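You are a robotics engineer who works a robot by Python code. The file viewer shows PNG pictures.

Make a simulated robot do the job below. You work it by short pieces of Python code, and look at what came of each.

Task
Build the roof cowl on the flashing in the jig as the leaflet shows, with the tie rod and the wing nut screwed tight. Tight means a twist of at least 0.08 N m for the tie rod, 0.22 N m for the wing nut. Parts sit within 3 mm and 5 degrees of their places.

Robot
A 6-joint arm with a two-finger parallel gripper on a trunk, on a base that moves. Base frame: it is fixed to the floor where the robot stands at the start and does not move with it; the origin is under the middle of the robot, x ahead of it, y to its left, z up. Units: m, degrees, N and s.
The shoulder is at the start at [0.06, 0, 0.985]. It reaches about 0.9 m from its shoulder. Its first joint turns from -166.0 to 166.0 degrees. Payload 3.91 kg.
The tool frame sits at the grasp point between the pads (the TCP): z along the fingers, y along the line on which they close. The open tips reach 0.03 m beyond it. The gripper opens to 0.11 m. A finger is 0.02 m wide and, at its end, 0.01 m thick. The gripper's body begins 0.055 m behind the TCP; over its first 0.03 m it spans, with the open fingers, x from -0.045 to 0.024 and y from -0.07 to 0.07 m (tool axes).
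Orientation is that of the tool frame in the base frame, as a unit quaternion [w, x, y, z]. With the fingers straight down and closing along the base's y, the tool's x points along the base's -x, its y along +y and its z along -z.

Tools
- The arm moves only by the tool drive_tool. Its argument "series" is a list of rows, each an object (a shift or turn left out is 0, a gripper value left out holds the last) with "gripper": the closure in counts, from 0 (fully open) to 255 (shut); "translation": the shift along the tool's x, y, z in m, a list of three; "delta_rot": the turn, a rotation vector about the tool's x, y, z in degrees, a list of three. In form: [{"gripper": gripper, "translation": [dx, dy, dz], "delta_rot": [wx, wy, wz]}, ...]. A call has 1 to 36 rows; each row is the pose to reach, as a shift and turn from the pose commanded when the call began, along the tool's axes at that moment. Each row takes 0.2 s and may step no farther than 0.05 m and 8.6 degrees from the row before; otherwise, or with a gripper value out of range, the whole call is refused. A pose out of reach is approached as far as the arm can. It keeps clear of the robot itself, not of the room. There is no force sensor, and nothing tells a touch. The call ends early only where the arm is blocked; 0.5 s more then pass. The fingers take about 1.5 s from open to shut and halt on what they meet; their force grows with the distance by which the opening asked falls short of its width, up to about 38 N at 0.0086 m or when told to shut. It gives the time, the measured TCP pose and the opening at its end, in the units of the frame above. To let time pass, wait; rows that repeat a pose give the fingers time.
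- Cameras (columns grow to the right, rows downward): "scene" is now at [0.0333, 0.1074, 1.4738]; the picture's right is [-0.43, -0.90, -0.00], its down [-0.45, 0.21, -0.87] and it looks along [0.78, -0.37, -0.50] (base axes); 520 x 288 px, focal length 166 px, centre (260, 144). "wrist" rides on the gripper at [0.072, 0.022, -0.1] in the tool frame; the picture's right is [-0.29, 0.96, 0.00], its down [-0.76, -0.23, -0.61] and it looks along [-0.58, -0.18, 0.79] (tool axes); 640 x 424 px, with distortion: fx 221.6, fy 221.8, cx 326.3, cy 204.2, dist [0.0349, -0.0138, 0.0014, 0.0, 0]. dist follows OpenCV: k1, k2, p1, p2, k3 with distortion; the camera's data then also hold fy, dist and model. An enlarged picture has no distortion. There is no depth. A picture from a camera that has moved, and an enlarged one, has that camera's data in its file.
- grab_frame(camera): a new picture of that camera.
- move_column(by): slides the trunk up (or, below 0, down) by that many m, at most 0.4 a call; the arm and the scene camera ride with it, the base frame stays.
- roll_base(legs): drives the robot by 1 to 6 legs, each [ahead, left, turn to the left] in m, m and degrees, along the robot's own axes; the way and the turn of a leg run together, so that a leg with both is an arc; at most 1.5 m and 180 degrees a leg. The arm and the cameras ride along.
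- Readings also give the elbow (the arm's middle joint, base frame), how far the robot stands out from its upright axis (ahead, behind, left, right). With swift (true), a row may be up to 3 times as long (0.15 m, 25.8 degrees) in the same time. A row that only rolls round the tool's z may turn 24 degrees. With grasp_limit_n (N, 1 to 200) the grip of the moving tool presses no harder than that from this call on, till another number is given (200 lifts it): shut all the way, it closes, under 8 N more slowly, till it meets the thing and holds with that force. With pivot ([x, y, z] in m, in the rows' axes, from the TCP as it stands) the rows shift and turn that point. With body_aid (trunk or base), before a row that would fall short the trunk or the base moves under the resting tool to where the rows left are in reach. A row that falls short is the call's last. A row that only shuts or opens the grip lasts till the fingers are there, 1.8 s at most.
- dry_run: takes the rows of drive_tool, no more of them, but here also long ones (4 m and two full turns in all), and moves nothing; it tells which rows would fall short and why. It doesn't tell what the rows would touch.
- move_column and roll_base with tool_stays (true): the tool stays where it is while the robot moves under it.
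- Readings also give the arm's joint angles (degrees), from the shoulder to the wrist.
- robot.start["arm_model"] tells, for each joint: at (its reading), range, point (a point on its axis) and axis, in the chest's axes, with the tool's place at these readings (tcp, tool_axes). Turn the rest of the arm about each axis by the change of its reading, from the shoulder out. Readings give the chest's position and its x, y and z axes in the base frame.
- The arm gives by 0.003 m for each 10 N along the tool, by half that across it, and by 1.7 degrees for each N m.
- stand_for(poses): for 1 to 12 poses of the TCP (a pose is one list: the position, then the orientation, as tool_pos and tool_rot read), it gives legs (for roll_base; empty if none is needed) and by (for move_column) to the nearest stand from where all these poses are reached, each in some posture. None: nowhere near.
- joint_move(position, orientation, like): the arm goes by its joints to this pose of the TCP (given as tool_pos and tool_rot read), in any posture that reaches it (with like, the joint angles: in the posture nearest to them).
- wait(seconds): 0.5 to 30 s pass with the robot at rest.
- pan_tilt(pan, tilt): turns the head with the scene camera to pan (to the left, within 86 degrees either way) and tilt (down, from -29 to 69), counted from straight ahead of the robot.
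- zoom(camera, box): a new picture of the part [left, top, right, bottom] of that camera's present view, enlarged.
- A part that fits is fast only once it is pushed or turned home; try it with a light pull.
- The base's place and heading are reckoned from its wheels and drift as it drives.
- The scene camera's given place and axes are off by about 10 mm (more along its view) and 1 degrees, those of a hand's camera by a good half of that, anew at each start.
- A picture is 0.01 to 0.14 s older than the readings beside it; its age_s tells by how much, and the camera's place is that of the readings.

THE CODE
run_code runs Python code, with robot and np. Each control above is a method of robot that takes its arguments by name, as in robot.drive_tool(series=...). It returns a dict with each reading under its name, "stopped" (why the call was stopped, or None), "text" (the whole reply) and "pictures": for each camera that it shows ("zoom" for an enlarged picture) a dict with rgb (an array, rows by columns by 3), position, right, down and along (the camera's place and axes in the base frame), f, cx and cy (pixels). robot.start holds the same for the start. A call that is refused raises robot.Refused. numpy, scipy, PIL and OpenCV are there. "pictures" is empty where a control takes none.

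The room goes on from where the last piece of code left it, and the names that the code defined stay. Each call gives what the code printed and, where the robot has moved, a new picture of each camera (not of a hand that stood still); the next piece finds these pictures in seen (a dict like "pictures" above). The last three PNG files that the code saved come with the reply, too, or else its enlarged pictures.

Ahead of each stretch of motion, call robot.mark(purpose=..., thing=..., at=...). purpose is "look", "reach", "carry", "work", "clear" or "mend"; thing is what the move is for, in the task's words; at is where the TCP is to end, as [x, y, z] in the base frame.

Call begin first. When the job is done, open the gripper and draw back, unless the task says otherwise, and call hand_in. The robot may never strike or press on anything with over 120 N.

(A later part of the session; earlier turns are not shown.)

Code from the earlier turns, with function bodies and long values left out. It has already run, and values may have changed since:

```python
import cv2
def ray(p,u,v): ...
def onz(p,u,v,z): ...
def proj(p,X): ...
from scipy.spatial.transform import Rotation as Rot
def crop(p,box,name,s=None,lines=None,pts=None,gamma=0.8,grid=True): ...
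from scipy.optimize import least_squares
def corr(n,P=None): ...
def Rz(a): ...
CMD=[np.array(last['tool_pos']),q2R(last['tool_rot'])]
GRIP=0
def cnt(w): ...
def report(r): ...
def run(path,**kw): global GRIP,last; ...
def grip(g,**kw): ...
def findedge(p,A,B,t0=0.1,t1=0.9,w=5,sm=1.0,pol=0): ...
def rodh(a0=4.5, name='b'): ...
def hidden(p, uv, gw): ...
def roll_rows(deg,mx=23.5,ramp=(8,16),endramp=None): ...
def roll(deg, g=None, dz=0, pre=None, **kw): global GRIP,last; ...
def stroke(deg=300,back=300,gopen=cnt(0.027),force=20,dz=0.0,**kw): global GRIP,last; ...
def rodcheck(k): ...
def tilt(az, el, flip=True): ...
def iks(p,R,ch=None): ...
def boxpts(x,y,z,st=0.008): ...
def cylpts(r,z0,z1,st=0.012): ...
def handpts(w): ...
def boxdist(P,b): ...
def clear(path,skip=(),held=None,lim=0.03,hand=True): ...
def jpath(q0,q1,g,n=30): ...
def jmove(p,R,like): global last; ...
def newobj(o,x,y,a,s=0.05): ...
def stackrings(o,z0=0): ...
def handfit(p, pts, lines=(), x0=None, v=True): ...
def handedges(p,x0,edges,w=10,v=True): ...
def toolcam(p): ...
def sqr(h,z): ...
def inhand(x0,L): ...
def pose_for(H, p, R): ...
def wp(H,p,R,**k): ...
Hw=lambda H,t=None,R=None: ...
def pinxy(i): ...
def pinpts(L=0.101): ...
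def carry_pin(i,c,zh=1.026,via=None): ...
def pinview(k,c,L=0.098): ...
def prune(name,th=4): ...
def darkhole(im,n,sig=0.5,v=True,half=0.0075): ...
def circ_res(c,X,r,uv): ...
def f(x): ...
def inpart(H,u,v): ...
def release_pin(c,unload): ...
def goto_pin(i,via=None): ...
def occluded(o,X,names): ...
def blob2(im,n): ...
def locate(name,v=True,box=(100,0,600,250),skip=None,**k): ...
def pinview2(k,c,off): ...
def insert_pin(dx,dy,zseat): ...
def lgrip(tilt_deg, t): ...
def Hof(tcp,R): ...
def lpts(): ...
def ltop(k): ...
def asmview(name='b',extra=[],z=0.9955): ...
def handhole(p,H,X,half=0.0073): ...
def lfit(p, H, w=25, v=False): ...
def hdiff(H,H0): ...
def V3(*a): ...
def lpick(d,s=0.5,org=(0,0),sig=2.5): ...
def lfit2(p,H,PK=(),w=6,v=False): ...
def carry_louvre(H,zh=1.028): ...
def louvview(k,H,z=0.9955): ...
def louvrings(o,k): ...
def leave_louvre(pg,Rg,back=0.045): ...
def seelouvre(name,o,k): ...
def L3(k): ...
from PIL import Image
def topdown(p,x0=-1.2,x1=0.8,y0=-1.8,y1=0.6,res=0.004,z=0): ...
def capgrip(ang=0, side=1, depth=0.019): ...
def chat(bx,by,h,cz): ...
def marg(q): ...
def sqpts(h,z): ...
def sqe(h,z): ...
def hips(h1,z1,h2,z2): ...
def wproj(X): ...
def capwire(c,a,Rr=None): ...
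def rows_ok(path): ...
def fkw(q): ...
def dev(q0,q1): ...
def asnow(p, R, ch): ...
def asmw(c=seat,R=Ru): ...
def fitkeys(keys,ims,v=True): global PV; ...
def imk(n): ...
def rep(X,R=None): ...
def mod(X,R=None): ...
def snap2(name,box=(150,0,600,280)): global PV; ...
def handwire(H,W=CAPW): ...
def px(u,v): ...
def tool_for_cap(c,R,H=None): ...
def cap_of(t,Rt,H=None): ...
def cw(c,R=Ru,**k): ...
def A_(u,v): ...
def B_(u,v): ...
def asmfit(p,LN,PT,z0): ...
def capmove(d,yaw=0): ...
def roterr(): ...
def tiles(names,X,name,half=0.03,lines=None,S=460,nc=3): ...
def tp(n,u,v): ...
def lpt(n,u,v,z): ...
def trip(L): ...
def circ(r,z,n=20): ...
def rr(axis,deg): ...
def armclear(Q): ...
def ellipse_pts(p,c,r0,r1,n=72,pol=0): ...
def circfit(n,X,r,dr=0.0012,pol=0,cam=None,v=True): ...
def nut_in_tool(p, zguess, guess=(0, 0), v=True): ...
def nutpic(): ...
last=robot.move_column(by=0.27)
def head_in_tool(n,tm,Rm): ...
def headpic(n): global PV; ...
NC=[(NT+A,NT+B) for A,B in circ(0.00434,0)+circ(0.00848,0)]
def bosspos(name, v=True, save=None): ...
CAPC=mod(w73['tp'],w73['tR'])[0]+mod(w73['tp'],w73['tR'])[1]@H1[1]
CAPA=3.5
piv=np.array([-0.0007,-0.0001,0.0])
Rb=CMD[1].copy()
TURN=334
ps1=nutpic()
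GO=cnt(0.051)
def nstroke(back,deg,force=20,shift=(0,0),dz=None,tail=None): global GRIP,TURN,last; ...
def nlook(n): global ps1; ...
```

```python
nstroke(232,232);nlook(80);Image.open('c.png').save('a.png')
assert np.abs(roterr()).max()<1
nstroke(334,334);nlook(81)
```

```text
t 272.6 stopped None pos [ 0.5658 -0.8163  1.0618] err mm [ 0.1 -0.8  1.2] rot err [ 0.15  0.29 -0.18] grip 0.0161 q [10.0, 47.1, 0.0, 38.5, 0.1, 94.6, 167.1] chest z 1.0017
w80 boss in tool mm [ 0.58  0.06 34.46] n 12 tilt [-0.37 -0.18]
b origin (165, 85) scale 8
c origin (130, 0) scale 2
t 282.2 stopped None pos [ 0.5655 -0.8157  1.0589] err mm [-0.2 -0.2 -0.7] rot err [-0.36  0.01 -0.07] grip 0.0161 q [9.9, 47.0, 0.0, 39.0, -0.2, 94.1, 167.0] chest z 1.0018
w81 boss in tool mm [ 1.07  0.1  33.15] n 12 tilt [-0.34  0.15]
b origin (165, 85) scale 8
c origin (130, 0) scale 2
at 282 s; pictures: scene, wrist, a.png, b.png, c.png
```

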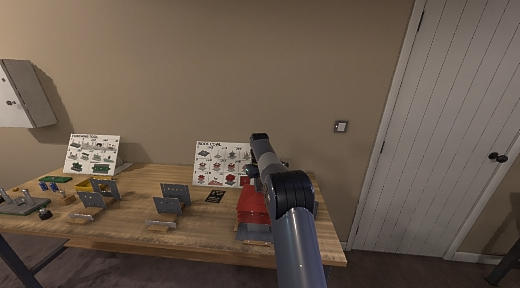

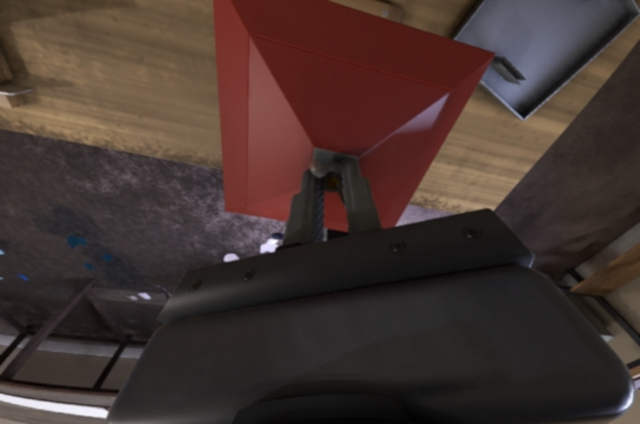

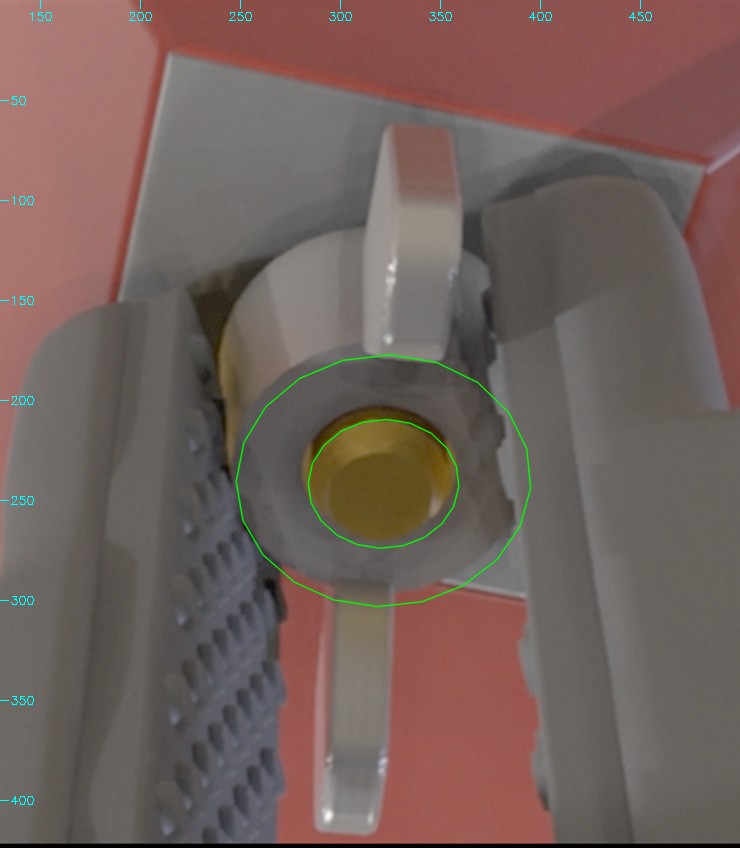

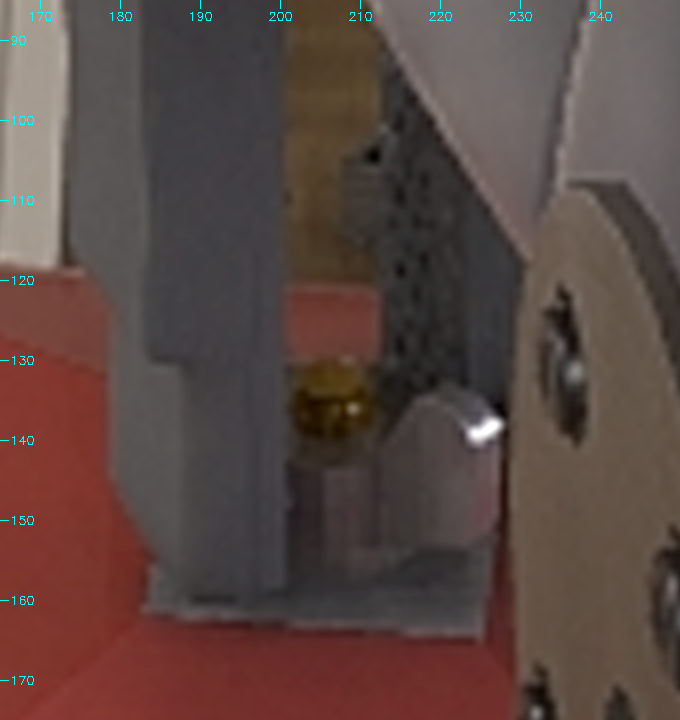

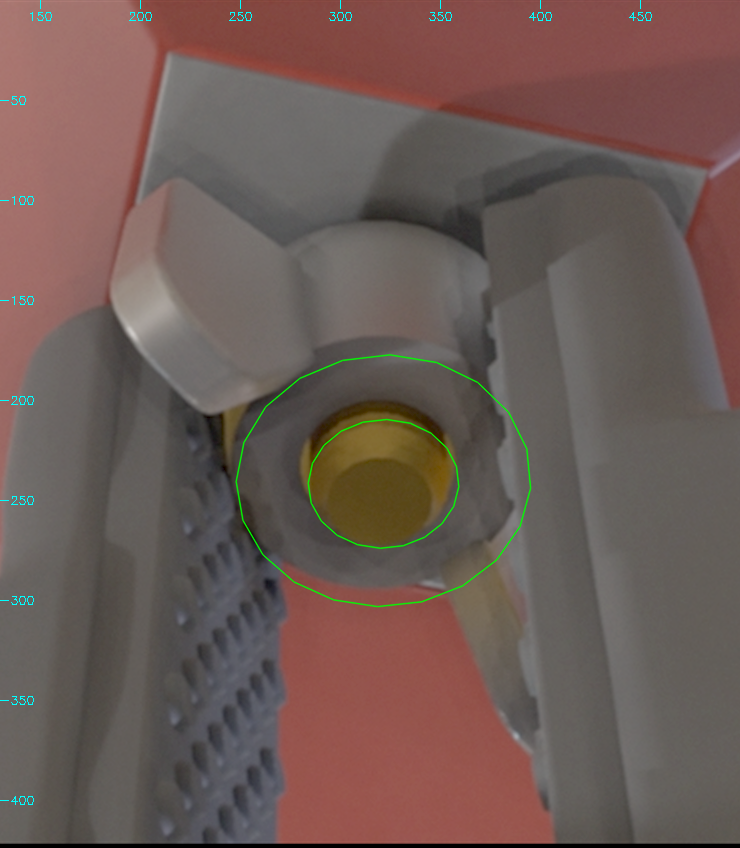

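```python
def wingang(p,A,B,z=0.0105):
    c=toolcam(p);a=onz(c,130+A[0]/2,A[1]/2,z);b_=onz(c,130+B[0]/2,B[1]/2,z);return a.round(4),b_.round(4),np.degrees(np.arctan2(*(a-b_)[[1,0]])).round(1)
print(wingang(np80,(420,225),(355,770)))
# rotation of background and cap between pictures, in the tool frame
def toolplane(p,z,half=0.26,res=0.0005):
    c=toolcam(p);xs=np.arange(half,-half,-res);X,Y=np.meshgrid(xs,-xs,indexing='ij');P=np.stack([X,Y,np.full_like(X,z)],-1)-c['position']
    d=P@c['along'];u=c['cx']+c['f']*(P@c['right'])/d;v=c['cy']+c['f']*(P@c['down'])/d;u[d<0.02]=-9
    return cv2.remap(p['rgb'],u.astype(np.float32),v.astype(np.float32),cv2.INTER_LINEAR)
def capyaw(p):
    tm,Rm=mod(p['tp'],p['tR']);H=(Rm.T@Rz(CAPA),Rm.T@(CAPC-tm));c=toolcam(p);out=[]
    for A,B in sqe(0.0918,0.0042):
        T=np.linspace(0.05,0.95,37);U=[proj(c,H[0]@(A+(B-A)*t)+H[1]) for t in T]
        ok=np.array([20<u[0]<p['rgb'].shape[1]-20 and 20<u[1]<p['rgb'].shape[0]-20 and not hidden(p,u,p['gw']) and not(abs(u[0]-990)<280 and u[1]>930) for u in U]);i=np.where(ok)[0]
        if len(i)>15 and i[-1]-i[0]==len(i)-1:
            pts,inl,st,off=findedge(p,U[i[0]],U[i[-1]],0,1,16);z=(H[0]@A+H[1])[2];a,b_=onz(c,*pts[0],z),onz(c,*pts[-1],z);out.append(round(np.degrees(np.arctan2(*(a-b_)[[1,0]]))%90,2))
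    return out
for n in(78,79,80,81): print(n,capyaw(globals()['w%d'%n]))
Image.fromarray(np.hstack([cv2.resize(globals()['w%d'%n]['rgb'],None,fx=0.36,fy=0.36,interpolation=cv2.INTER_AREA) for n in(80,81)])).save('a.png')
sift=cv2.SIFT_create(4000,contrastThreshold=0.01)
def bgshift(p,q,z=0.24):
    g=[cv2.cvtColor(x['rgb'],cv2.COLOR_RGB2GRAY) for x in(p,q)];k=[sift.detectAndCompute(x,None) for x in g]
    ms=[m for m,n in cv2.BFMatcher().knnMatch(k[0][1],k[1][1],k=2) if m.distance<0.7*n.distance]
    A=np.array([k[0][0][m.queryIdx].pt for m in ms]);B=np.array([k[1][0][m.trainIdx].pt for m in ms])
    keep=np.array([not hidden(p,a,p['gw']) and abs(a[0]-990)>300 for a in A])&(np.linalg.norm(A-B,axis=1)<80)
    A,B=A[keep],B[keep];c=toolcam(p);d=toolcam(q)
    ra=np.array([ray(c,*a)[1] for a in A]);rb=np.array([ray(d,*a)[1] for a in B]);o=c['position']
    Z=np.where((mod(p['tp'],p['tR'])[0]+(o+ra*((z-o[2])/ra[:,2])[:,None])@mod(p['tp'],p['tR'])[1].T)[:,0]>0.415,z,z+0.819)
    X=o+ra*((Z-o[2])/ra[:,2])[:,None]
    def f(x):
        Y=(X-x[:3])@Rot.from_rotvec(x[3:]).as_matrix()-o;Y/=np.linalg.norm(Y,axis=1)[:,None];return np.r_[((Y-rb)*1330).ravel(),x[:3]/0.002]
    s=least_squares(f,np.zeros(6),loss='cauchy',x_scale=1e-3);print('n',len(A),'floor',(Z>0.5).sum(),'move mm',(s.x[:3]*1000).round(1),'rot',np.degrees(s.x[3:]).round(2),'med',np.median(np.abs(s.fun)).round(2));return s.x
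for n in(79,80,81): bgshift(w78,globals()['w%d'%n])
```

```text
(array([0.0194, 0.0072, 0.0105]), array([-0.0127, -0.0053,  0.0105]), np.float64(21.3))
78 [np.float64(29.39), np.float64(29.46), np.float64(29.4)]
79 [np.float64(29.6), np.float64(29.57), np.float64(29.7)]
80 [np.float64(29.26), np.float64(29.48), np.float64(29.19)]
81 [np.float64(29.71), np.float64(29.8), np.float64(29.67)]
n 1616 floor 1404 move mm [-0.   0.2  1.8] rot [ 0.06  0.25 -0.22] med 0.08
n 1532 floor 1324 move mm [-0.9  0.3  2.2] rot [ 0.23 -0.13  0.13] med 0.08
n 1418 floor 1217 move mm [-1.3  0.   3.5] rot [-0.09 -0.11 -0.31] med 0.09
at 282 s; pictures: a.png
```

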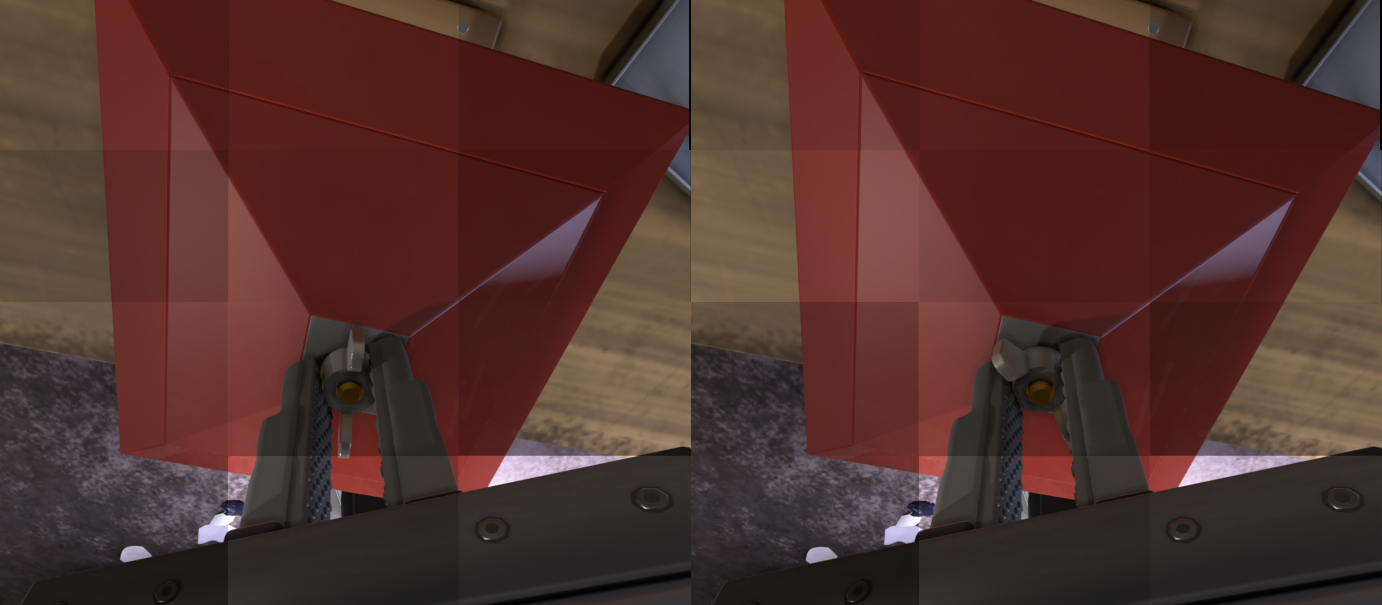

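```python
G2=cnt(0.024)
grip(G2);snap2('w82',(170,0,490,280));bgshift(w82,w81)
rows=[dict(gripper=G2,translation=[0,0,0],delta_rot=[0,0,float(a)]) for a in(-12,-34,-48)]+[dict(gripper=255,translation=[0,0,0],delta_rot=[0,0,-48.])]
last=robot.drive_tool(series=rows,grasp_limit_n=200);GRIP=255;CMD[1]=CMD[1]@Rz(-48);report(last)
np83=nutpic();crop(toolcam(np83),[130,0,500,424],'a',gamma=0.55,lines=NC,s=2)
rows=[dict(gripper=255,translation=[0,0,0],delta_rot=[0,0,float(a)]) for a in(8,16,24,32,40)]
last=robot.drive_tool(series=rows);CMD[1]=CMD[1]@Rz(40);report(last)
nlook(84)
```

```text
t 282.7 stopped None pos [ 0.566  -0.8143  1.0606] err mm [0.3 1.2 1. ] rot err [-0.4   0.12 -0.07] grip 0.0233 q [9.9, 47.2, 0.0, 38.6, -0.2, 94.4, 167.2] chest z 1.0018
n 1422 floor 1223 move mm [-1.5  0.5  0.3] rot [ 0.01  0.07 -0.41] med 0.09
t 284.2 stopped None pos [ 0.566  -0.8161  1.0605] err mm [ 0.3 -0.6  0.9] rot err [-0.24  0.1   0.25] grip 0.016 q [10.0, 47.0, 0.0, 39.0, 0.0, 94.1, 118.8] chest z 1.0018
a origin (130, 0) scale 2
t 285.6 stopped None pos [ 0.5664 -0.8159  1.0604] err mm [ 0.7 -0.4  0.8] rot err [-0.01  0.36 -0.2 ] grip 0.0159 q [10.0, 47.3, 0.0, 38.4, 0.1, 94.6, 159.2] chest z 1.0017
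w84 boss in tool mm [ 0.09  0.04 33.19] n 12 tilt [-0.44 -0.2 ]
b origin (165, 85) scale 8
c origin (130, 0) scale 2
at 286 s; pictures: scene, wrist, a.png, b.png, c.png
```

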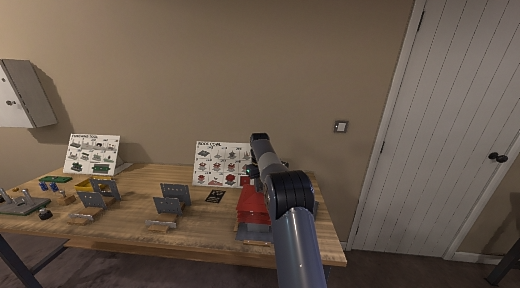

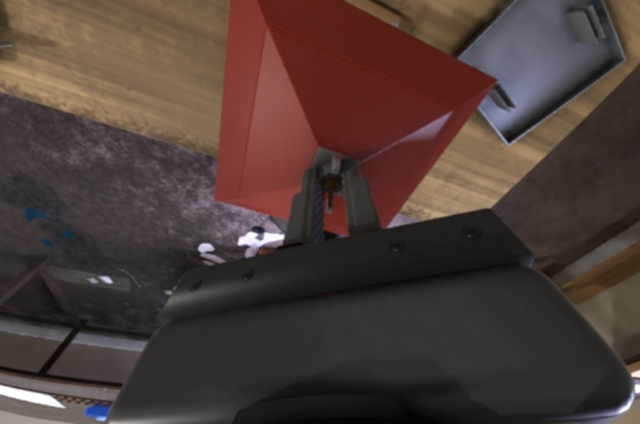

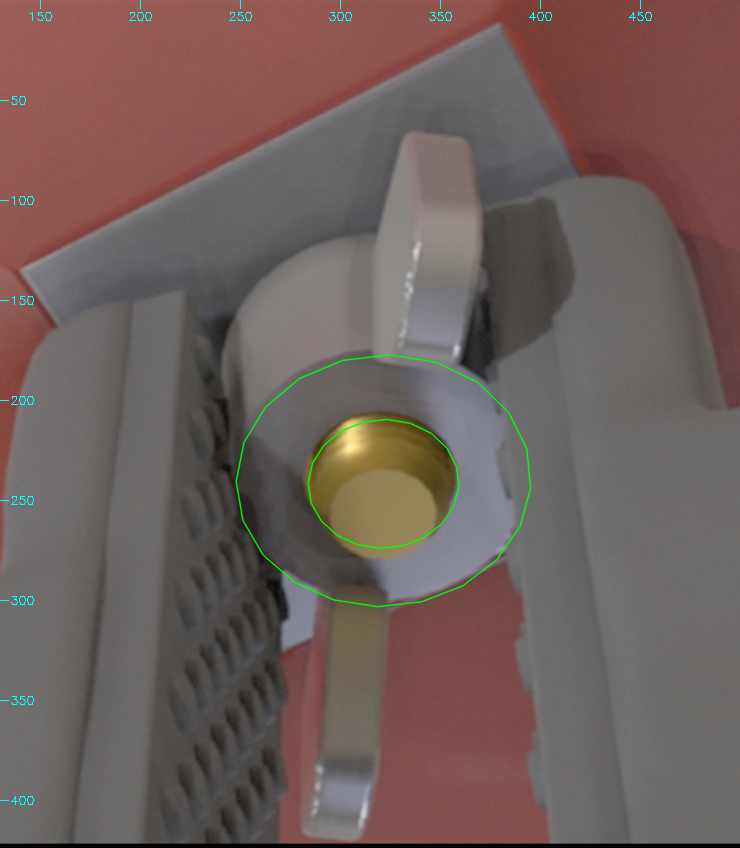

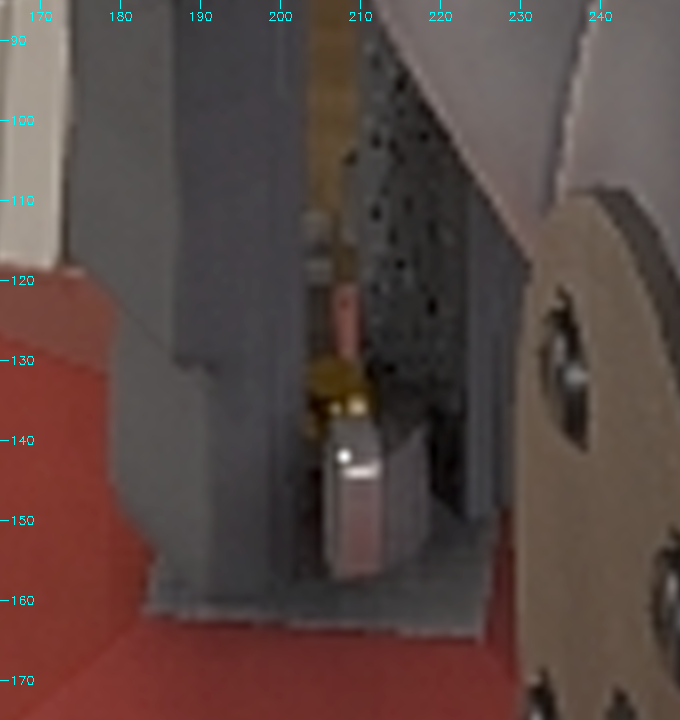

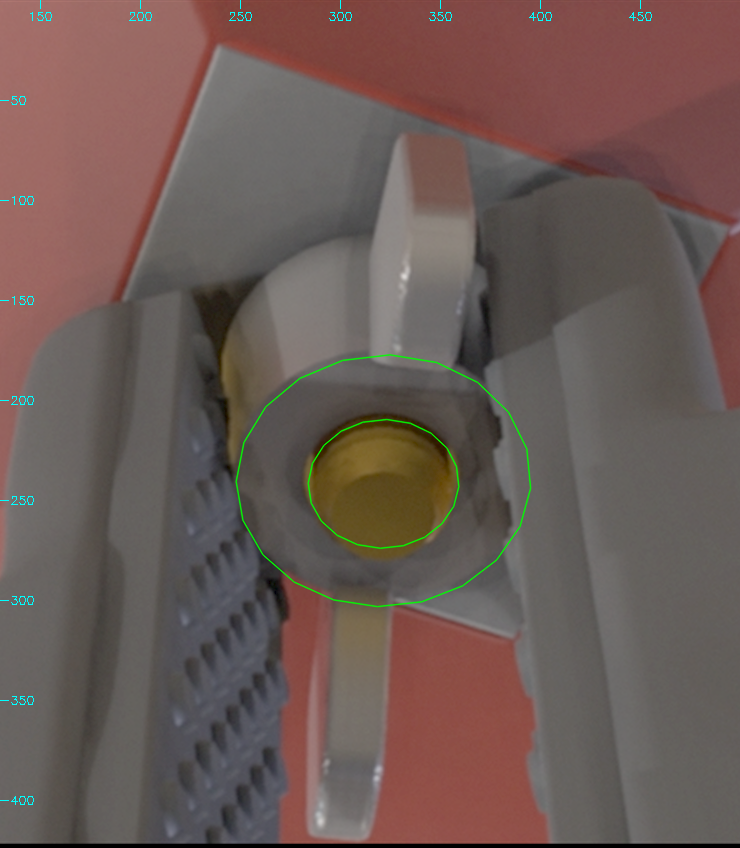

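```python
for n in(81,82,84): print(n,capyaw(globals()['w%d'%n]))
crop(toolcam(np83),[200,40,440,330],'a',gamma=0.55,s=3.5)
c=toolcam(np83)
print('stud tip',onz(c,130+383/2,513/2,0.0332-0.0153))
for z in(0.019,0.020,0.021,0.022): circfit('bore',[0,0,z],0.00434,cam=c);circfit('hub',[0,0,z],0.00848,dr=0.0008,cam=c)
H=[robot.zoom(camera='scene',box=[250.,183.,250+520/26,183+288/26])['pictures']['zoom']['rgb']]
def hs(n): return cv2.resize(globals()[n]['rgb'][120:170,178:235],None,fx=8,fy=8,interpolation=cv2.INTER_CUBIC)
Image.fromarray(np.vstack([np.hstack([hs(n) for n in('h4','h5','h79')]),np.hstack([hs(n) for n in('h80','h81','h84')])])).save('b.png')
```

```text
81 [np.float64(29.71), np.float64(29.8), np.float64(29.67)]
82 [np.float64(29.3), np.float64(29.42), np.float64(29.24)]
84 [np.float64(37.2), np.float64(37.46), np.float64(37.14)]
a origin (200, 40) scale 3.5
stud tip [-0.0009 -0.0002  0.0179]
bore centre [0.0004 0.0001 0.019 ] r 4.371 inl 0.62
hub centre [0.0007 0.0001 0.019 ] r 8.382 inl 0.9
bore centre [-0.0002 -0.      0.02  ] r 4.404 inl 0.62
hub centre [ 0.0001 -0.      0.02  ] r 8.45 inl 0.9
bore centre [-0.0008 -0.0002  0.021 ] r 4.438 inl 0.61
hub centre [-0.0006 -0.0002  0.021 ] r 8.511 inl 0.9
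bore centre [-0.0014 -0.0003  0.022 ] r 4.47 inl 0.65
hub centre [-0.0011 -0.0003  0.022 ] r 8.568 inl 0.88
at 286 s; pictures: a.png, b.png
```

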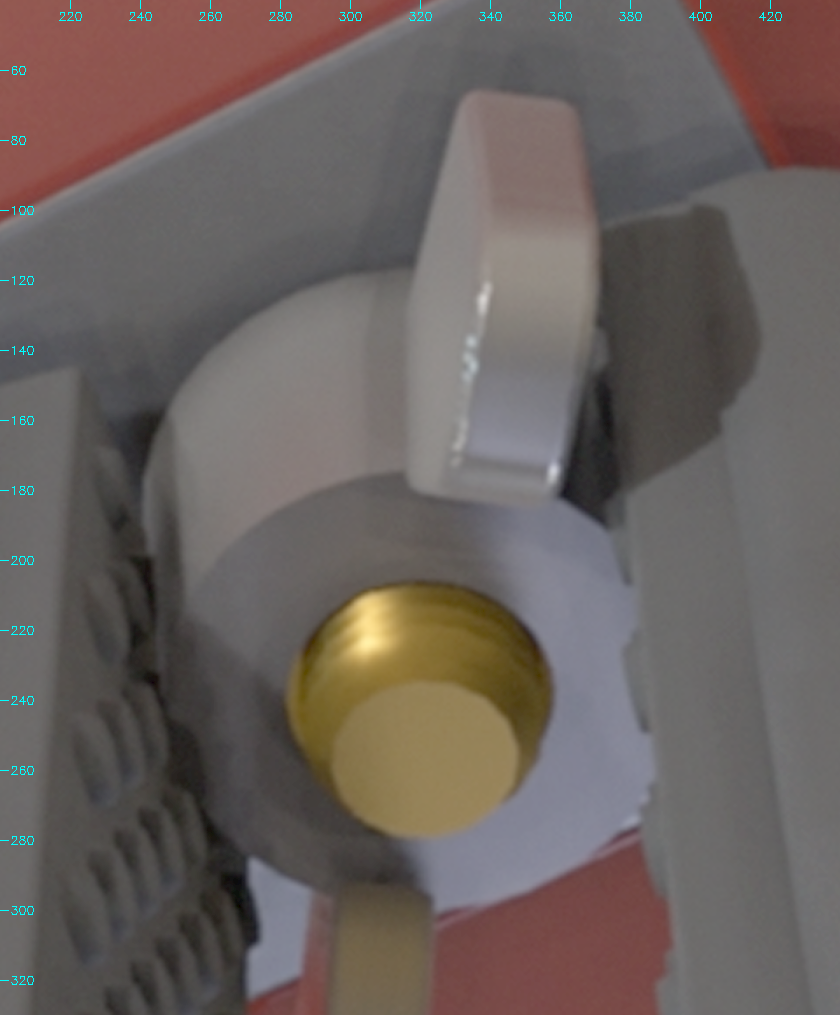

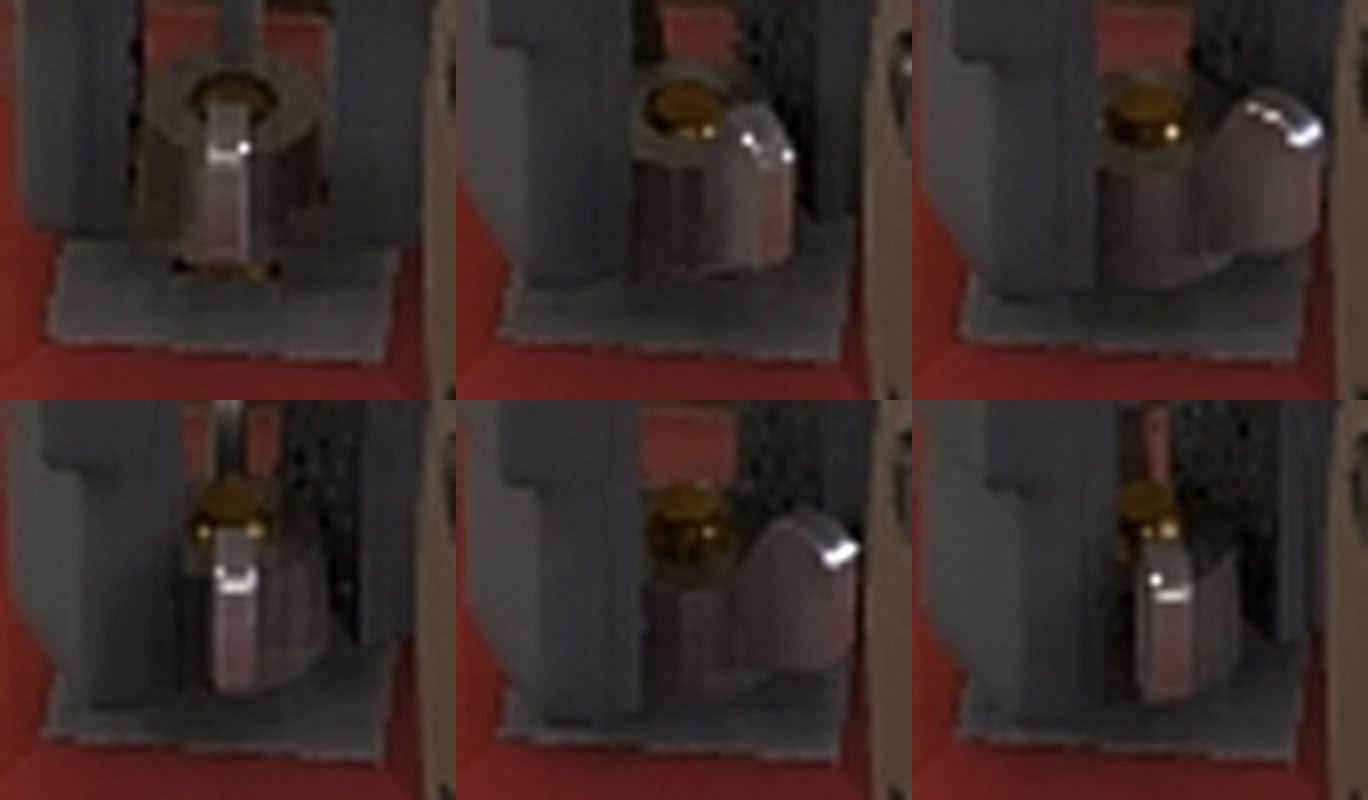

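```python
def cmdyaw(): return np.degrees(np.arctan2(CMD[1][1,1],CMD[1][0,1]))
Y0=(np.mean(capyaw(w84)),cmdyaw());print(Y0)
nstroke(180,100,force=200,dz=0.0002)
def twist(p):
    cy=capyaw(p);print('cap yaw',cy,'twist deg',((np.array(cy)-Y0[0]-(cmdyaw()-Y0[1])+45)%90-45).round(2))
nlook(85);twist(w85)
```

```text
(np.float64(37.266666666666666), np.float64(-48.683060625561644))
t 290.8 stopped None pos [ 0.5671 -0.8155  1.0593] err mm [ 1.4 -0.  -0.1] rot err [-0.14  0.21 -0.14] grip 0.0159 q [10.0, 47.2, 0.0, 38.7, -0.2, 94.3, 79.0] chest z 1.0017
w85 boss in tool mm [ 0.79  0.11 32.88] n 12 tilt [-0.13 -0.34]
b origin (165, 85) scale 8
c origin (130, 0) scale 2
cap yaw [np.float64(27.67), np.float64(27.41), np.float64(27.49)] twist deg [0.4  0.14 0.22]
at 291 s; pictures: scene, wrist, b.png, c.png
```

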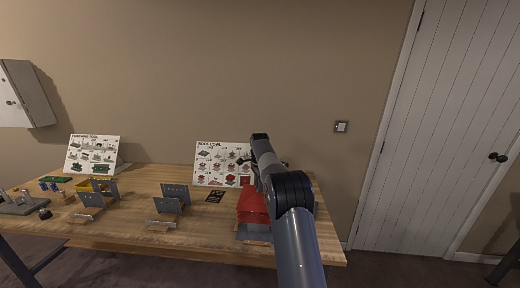

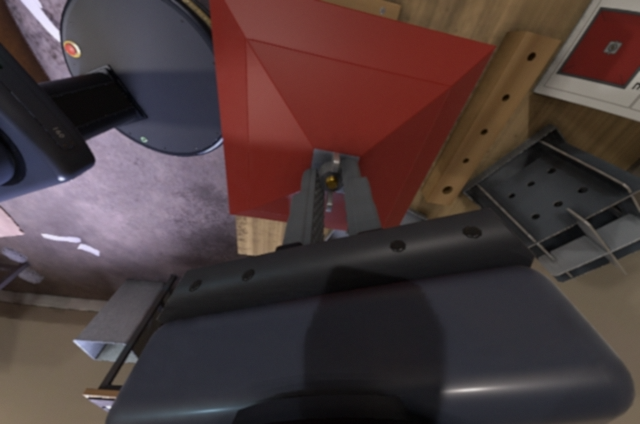

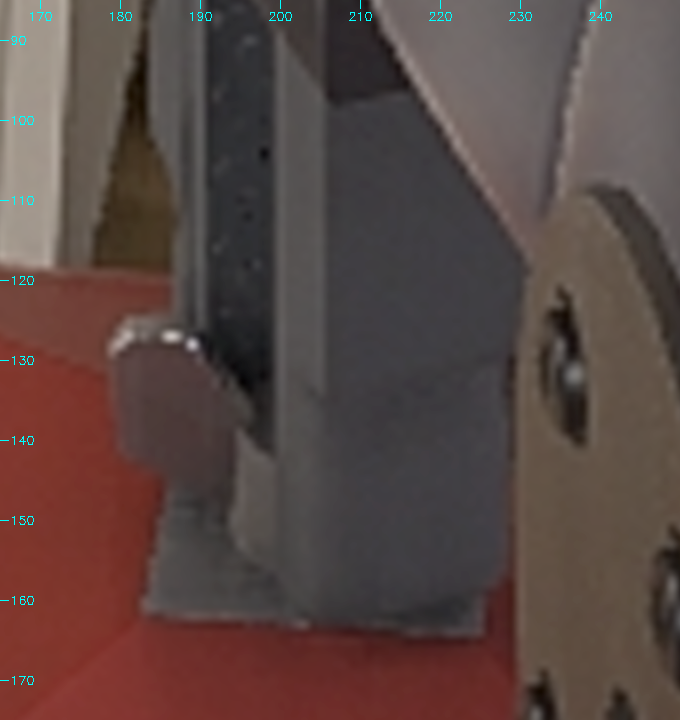

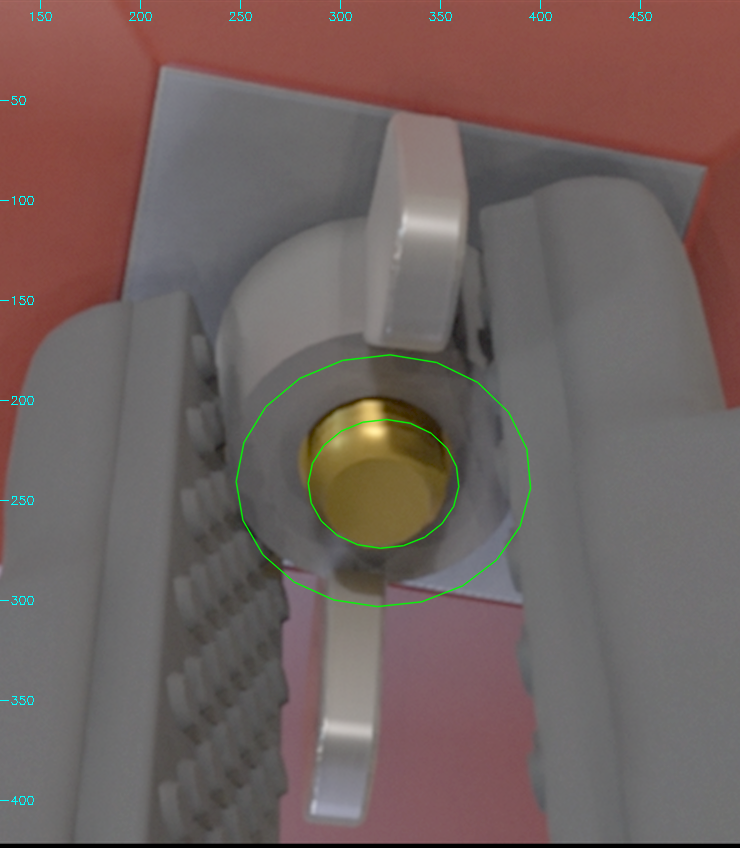

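```python
def turn(deg,step=12):
    global last,TURN
    n=int(np.ceil(abs(deg)/step));rows=[dict(gripper=255,translation=[0,0,0],delta_rot=[0,0,float(a)]) for a in np.linspace(0,deg,n+1)[1:]]
    last=robot.drive_tool(series=rows);CMD[1]=CMD[1]@Rz(deg);TURN+=deg;report(last)
    if last['stopped']: print(last['text'])
turn(45);nlook(86);twist(w86)
```

```text
t 291.9 stopped None pos [ 0.5664 -0.8148  1.0608] err mm [0.7 0.7 1.4] rot err [-0.14  0.18  0.04] grip 0.0159 q [10.0, 47.0, 0.0, 39.0, -0.1, 94.1, 123.9] chest z 1.0018
w86 boss in tool mm [ 1.04  1.11 33.03] n 10 tilt [0.07 0.26]
b origin (165, 85) scale 8
c origin (130, 0) scale 2
cap yaw [np.float64(72.57), np.float64(72.48), np.float64(72.85)] twist deg [0.3  0.21 0.58]
at 292 s; pictures: scene, wrist, b.png, c.png
```

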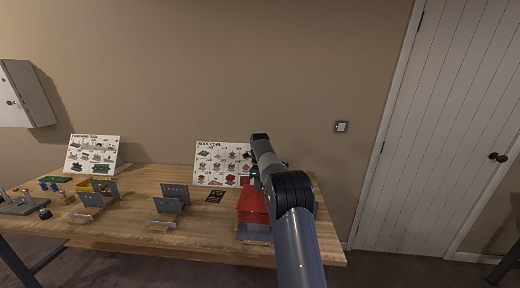

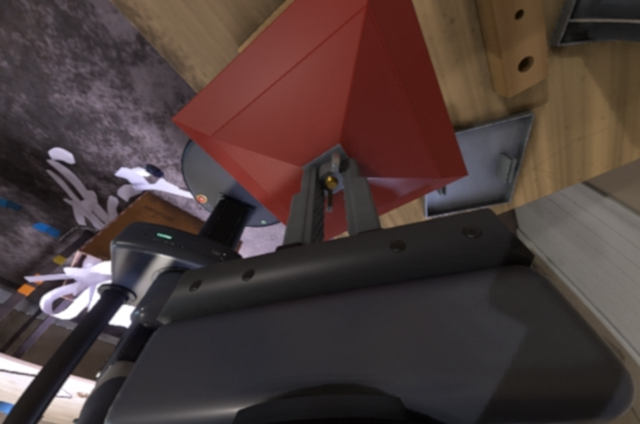

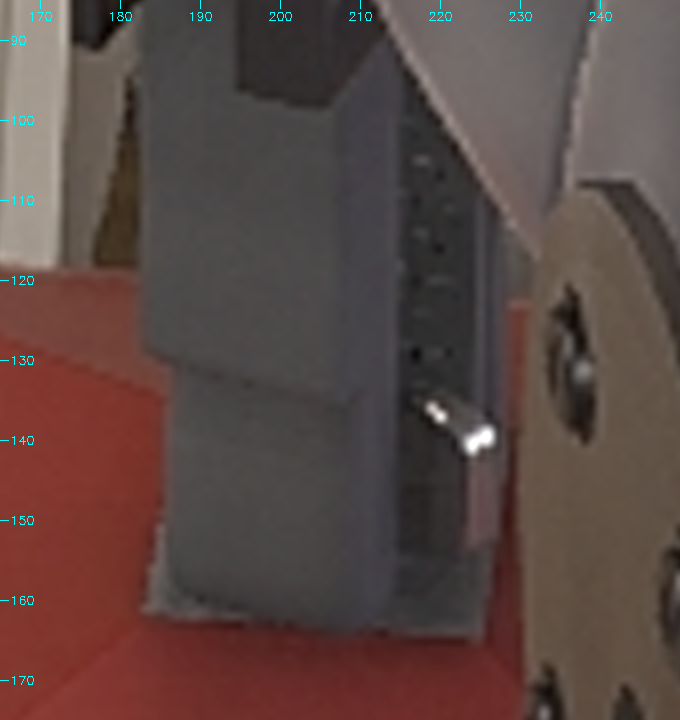

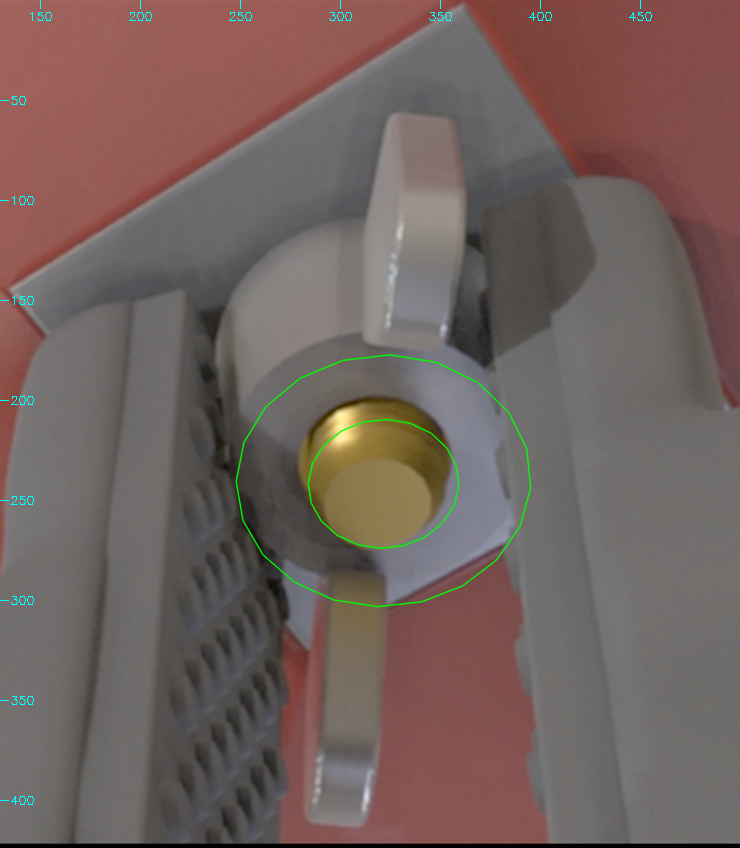

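```python
turn(45);nlook(87);twist(w87)
```

```text
t 293.2 stopped None pos [ 0.566  -0.8145  1.0609] err mm [0.3 1.  1.5] rot err [-0.2  0.3 -0.1] grip 0.0159 q [10.0, 47.0, 0.0, 39.1, -0.1, 94.2, 169.0] chest z 1.0017
w87 boss in tool mm [ 1.26 -0.   32.78] n 12 tilt [-0.29  0.07]
b origin (165, 85) scale 8
c origin (130, 0) scale 2
cap yaw [np.float64(27.45), np.float64(27.53), np.float64(27.77)] twist deg [0.18 0.26 0.5 ]
at 293 s; pictures: scene, wrist, b.png, c.png
```

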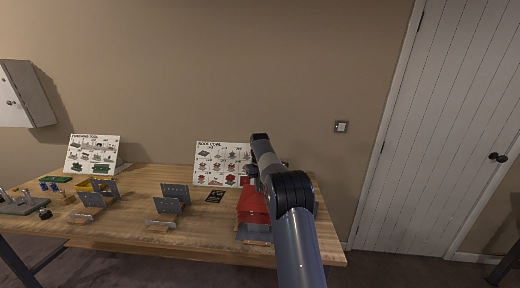

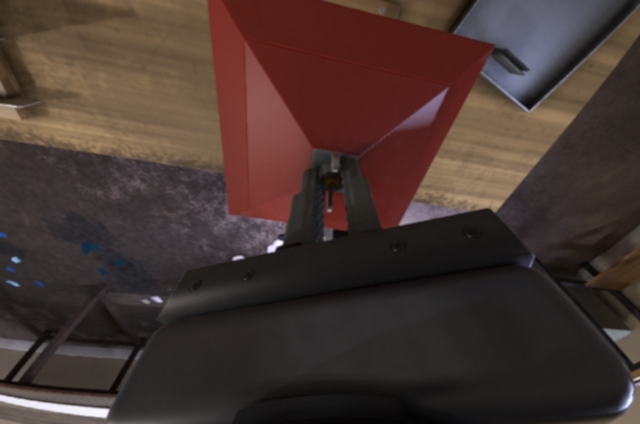

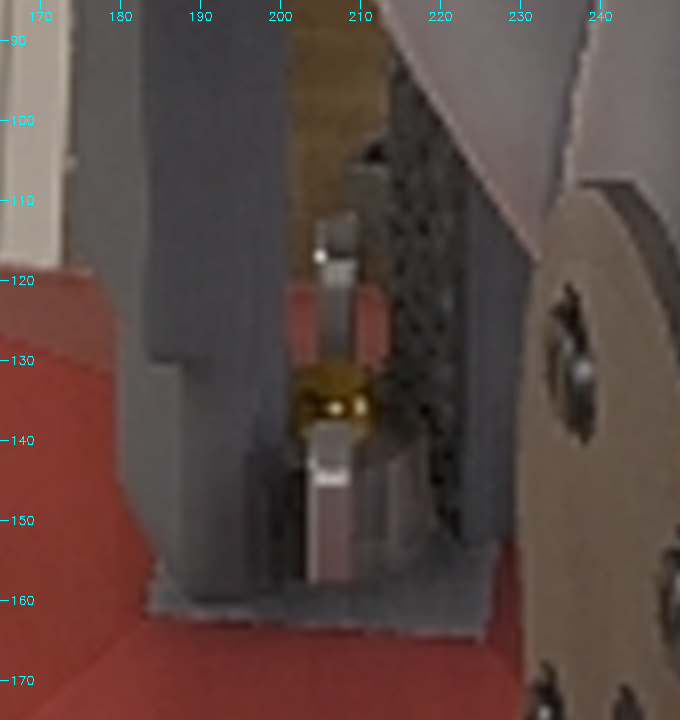

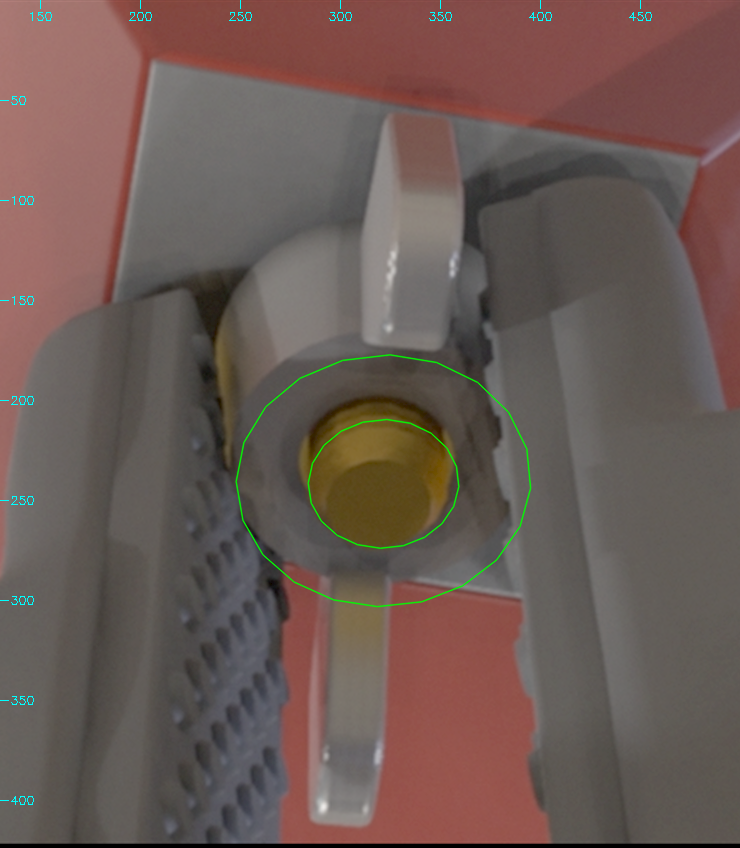

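```python
nstroke(180,45,force=200,dz=0.0002,shift=(0.0003,0),tail=(10,))
nlook(88);twist(w88)
```

```text
t 298.0 stopped None pos [ 0.5666 -0.8163  1.0602] err mm [ 0.6 -1.   1. ] rot err [0.01 0.11 0.36] grip 0.0161 q [10.0, 47.1, 0.0, 38.8, 0.0, 94.2, 33.6] chest z 1.0018
w88 boss in tool mm [ 0.25  0.36 33.41] n 10 tilt [-0.05  0.07]
b origin (165, 85) scale 8
c origin (130, 0) scale 2
cap yaw [np.float64(72.89), np.float64(72.84), np.float64(72.85)] twist deg [0.62 0.57 0.58]
at 298 s; pictures: scene, wrist, b.png, c.png
```

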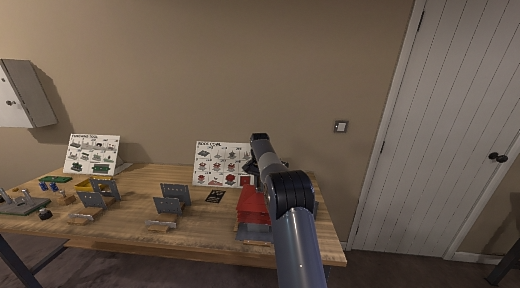

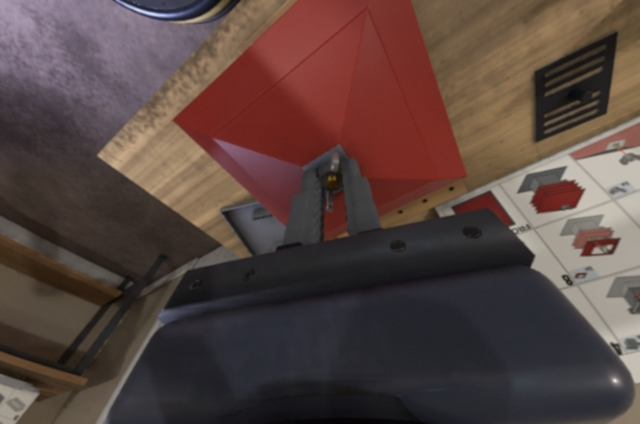

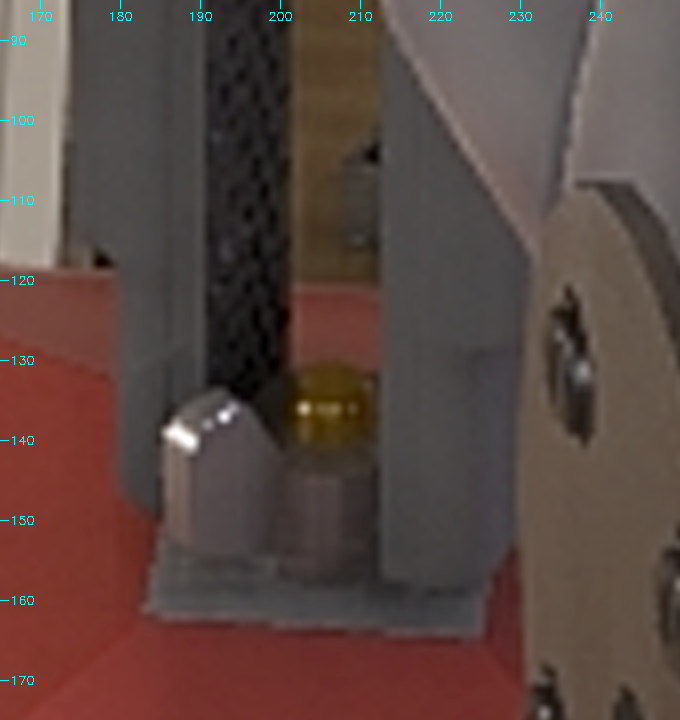

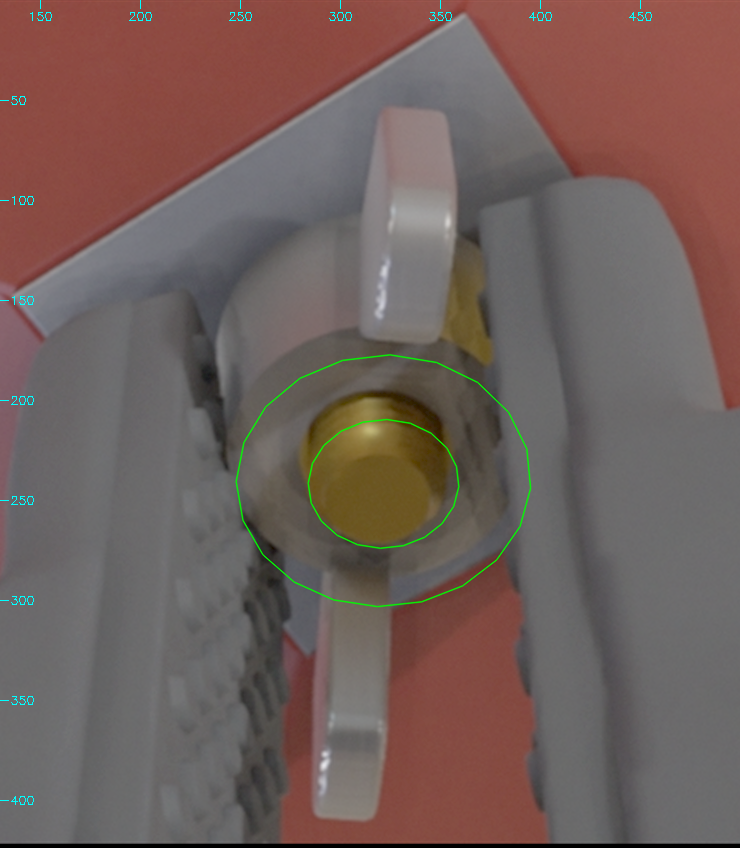

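```python
turn(20,step=7);nlook(89);twist(w89)
```

```text
t 299.0 stopped None pos [ 0.5662 -0.8163  1.0602] err mm [ 0.2 -1.   1. ] rot err [-0.29 -0.15  0.22] grip 0.0161 q [9.9, 46.9, 0.0, 39.1, -0.3, 93.9, 53.8] chest z 1.0017
w89 boss in tool mm [ 0.14  0.39 33.49] n 12 tilt [-0.46 -0.18]
b origin (165, 85) scale 8
c origin (130, 0) scale 2
cap yaw [np.float64(53.09), np.float64(52.58), np.float64(52.65), np.float64(52.74)] twist deg [0.82 0.31 0.38 0.47]
at 299 s; pictures: scene, wrist, b.png, c.png
```

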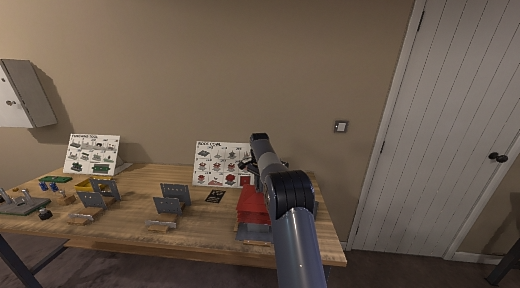

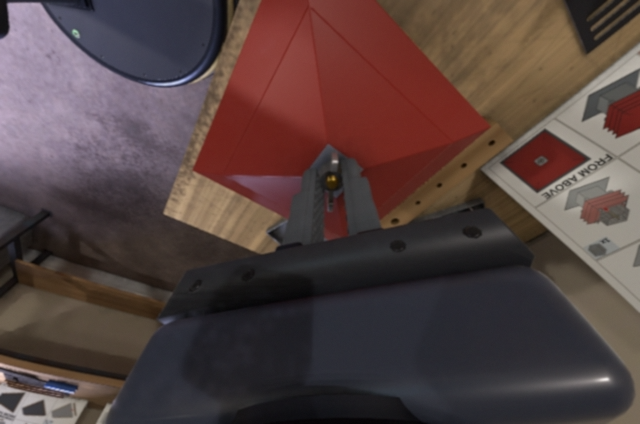

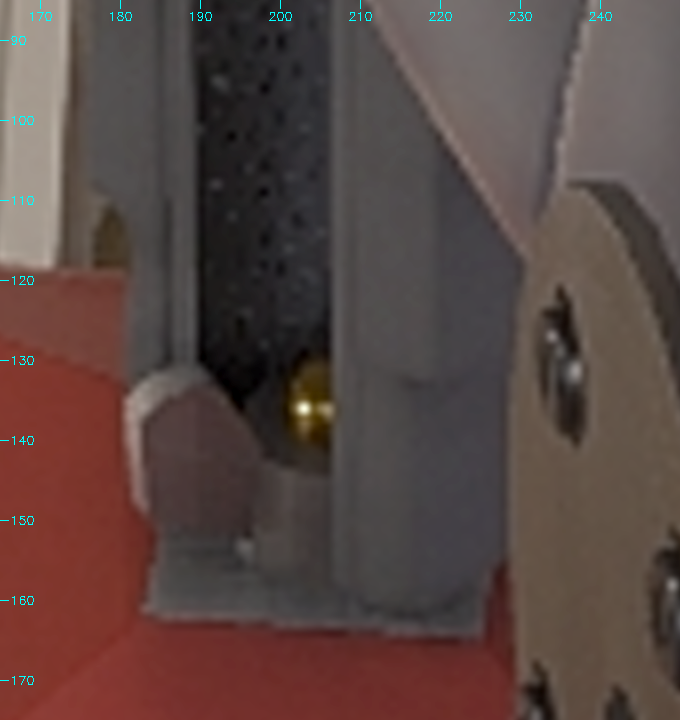

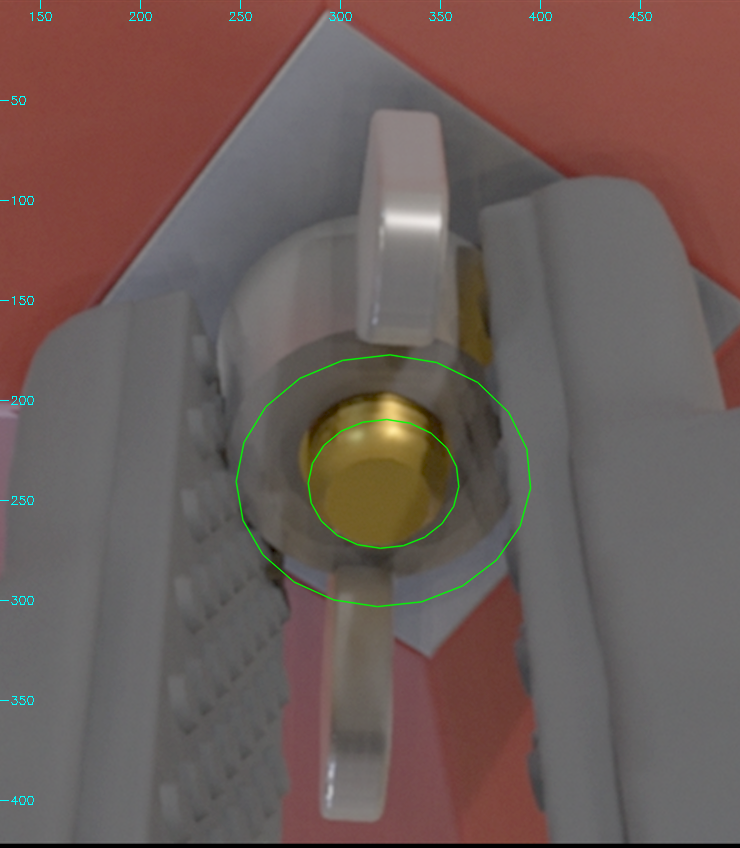

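```python
turn(30,step=8);nlook(90);twist(w90)
```

```text
t 300.1 stopped None pos [ 0.5663 -0.8166  1.0603] err mm [ 0.3 -1.3  1.1] rot err [-0.07  0.32  0.44] grip 0.0161 q [10.1, 47.2, 0.0, 38.5, 0.1, 94.5, 83.4] chest z 1.0017
w90 boss in tool mm [ 0.39  0.52 33.51] n 10 tilt [-0.06 -0.19]
b origin (165, 85) scale 8
c origin (130, 0) scale 2
cap yaw [np.float64(22.95), np.float64(22.89), np.float64(22.94)] twist deg [0.68 0.62 0.67]
at 300 s; pictures: scene, wrist, b.png, c.png
```

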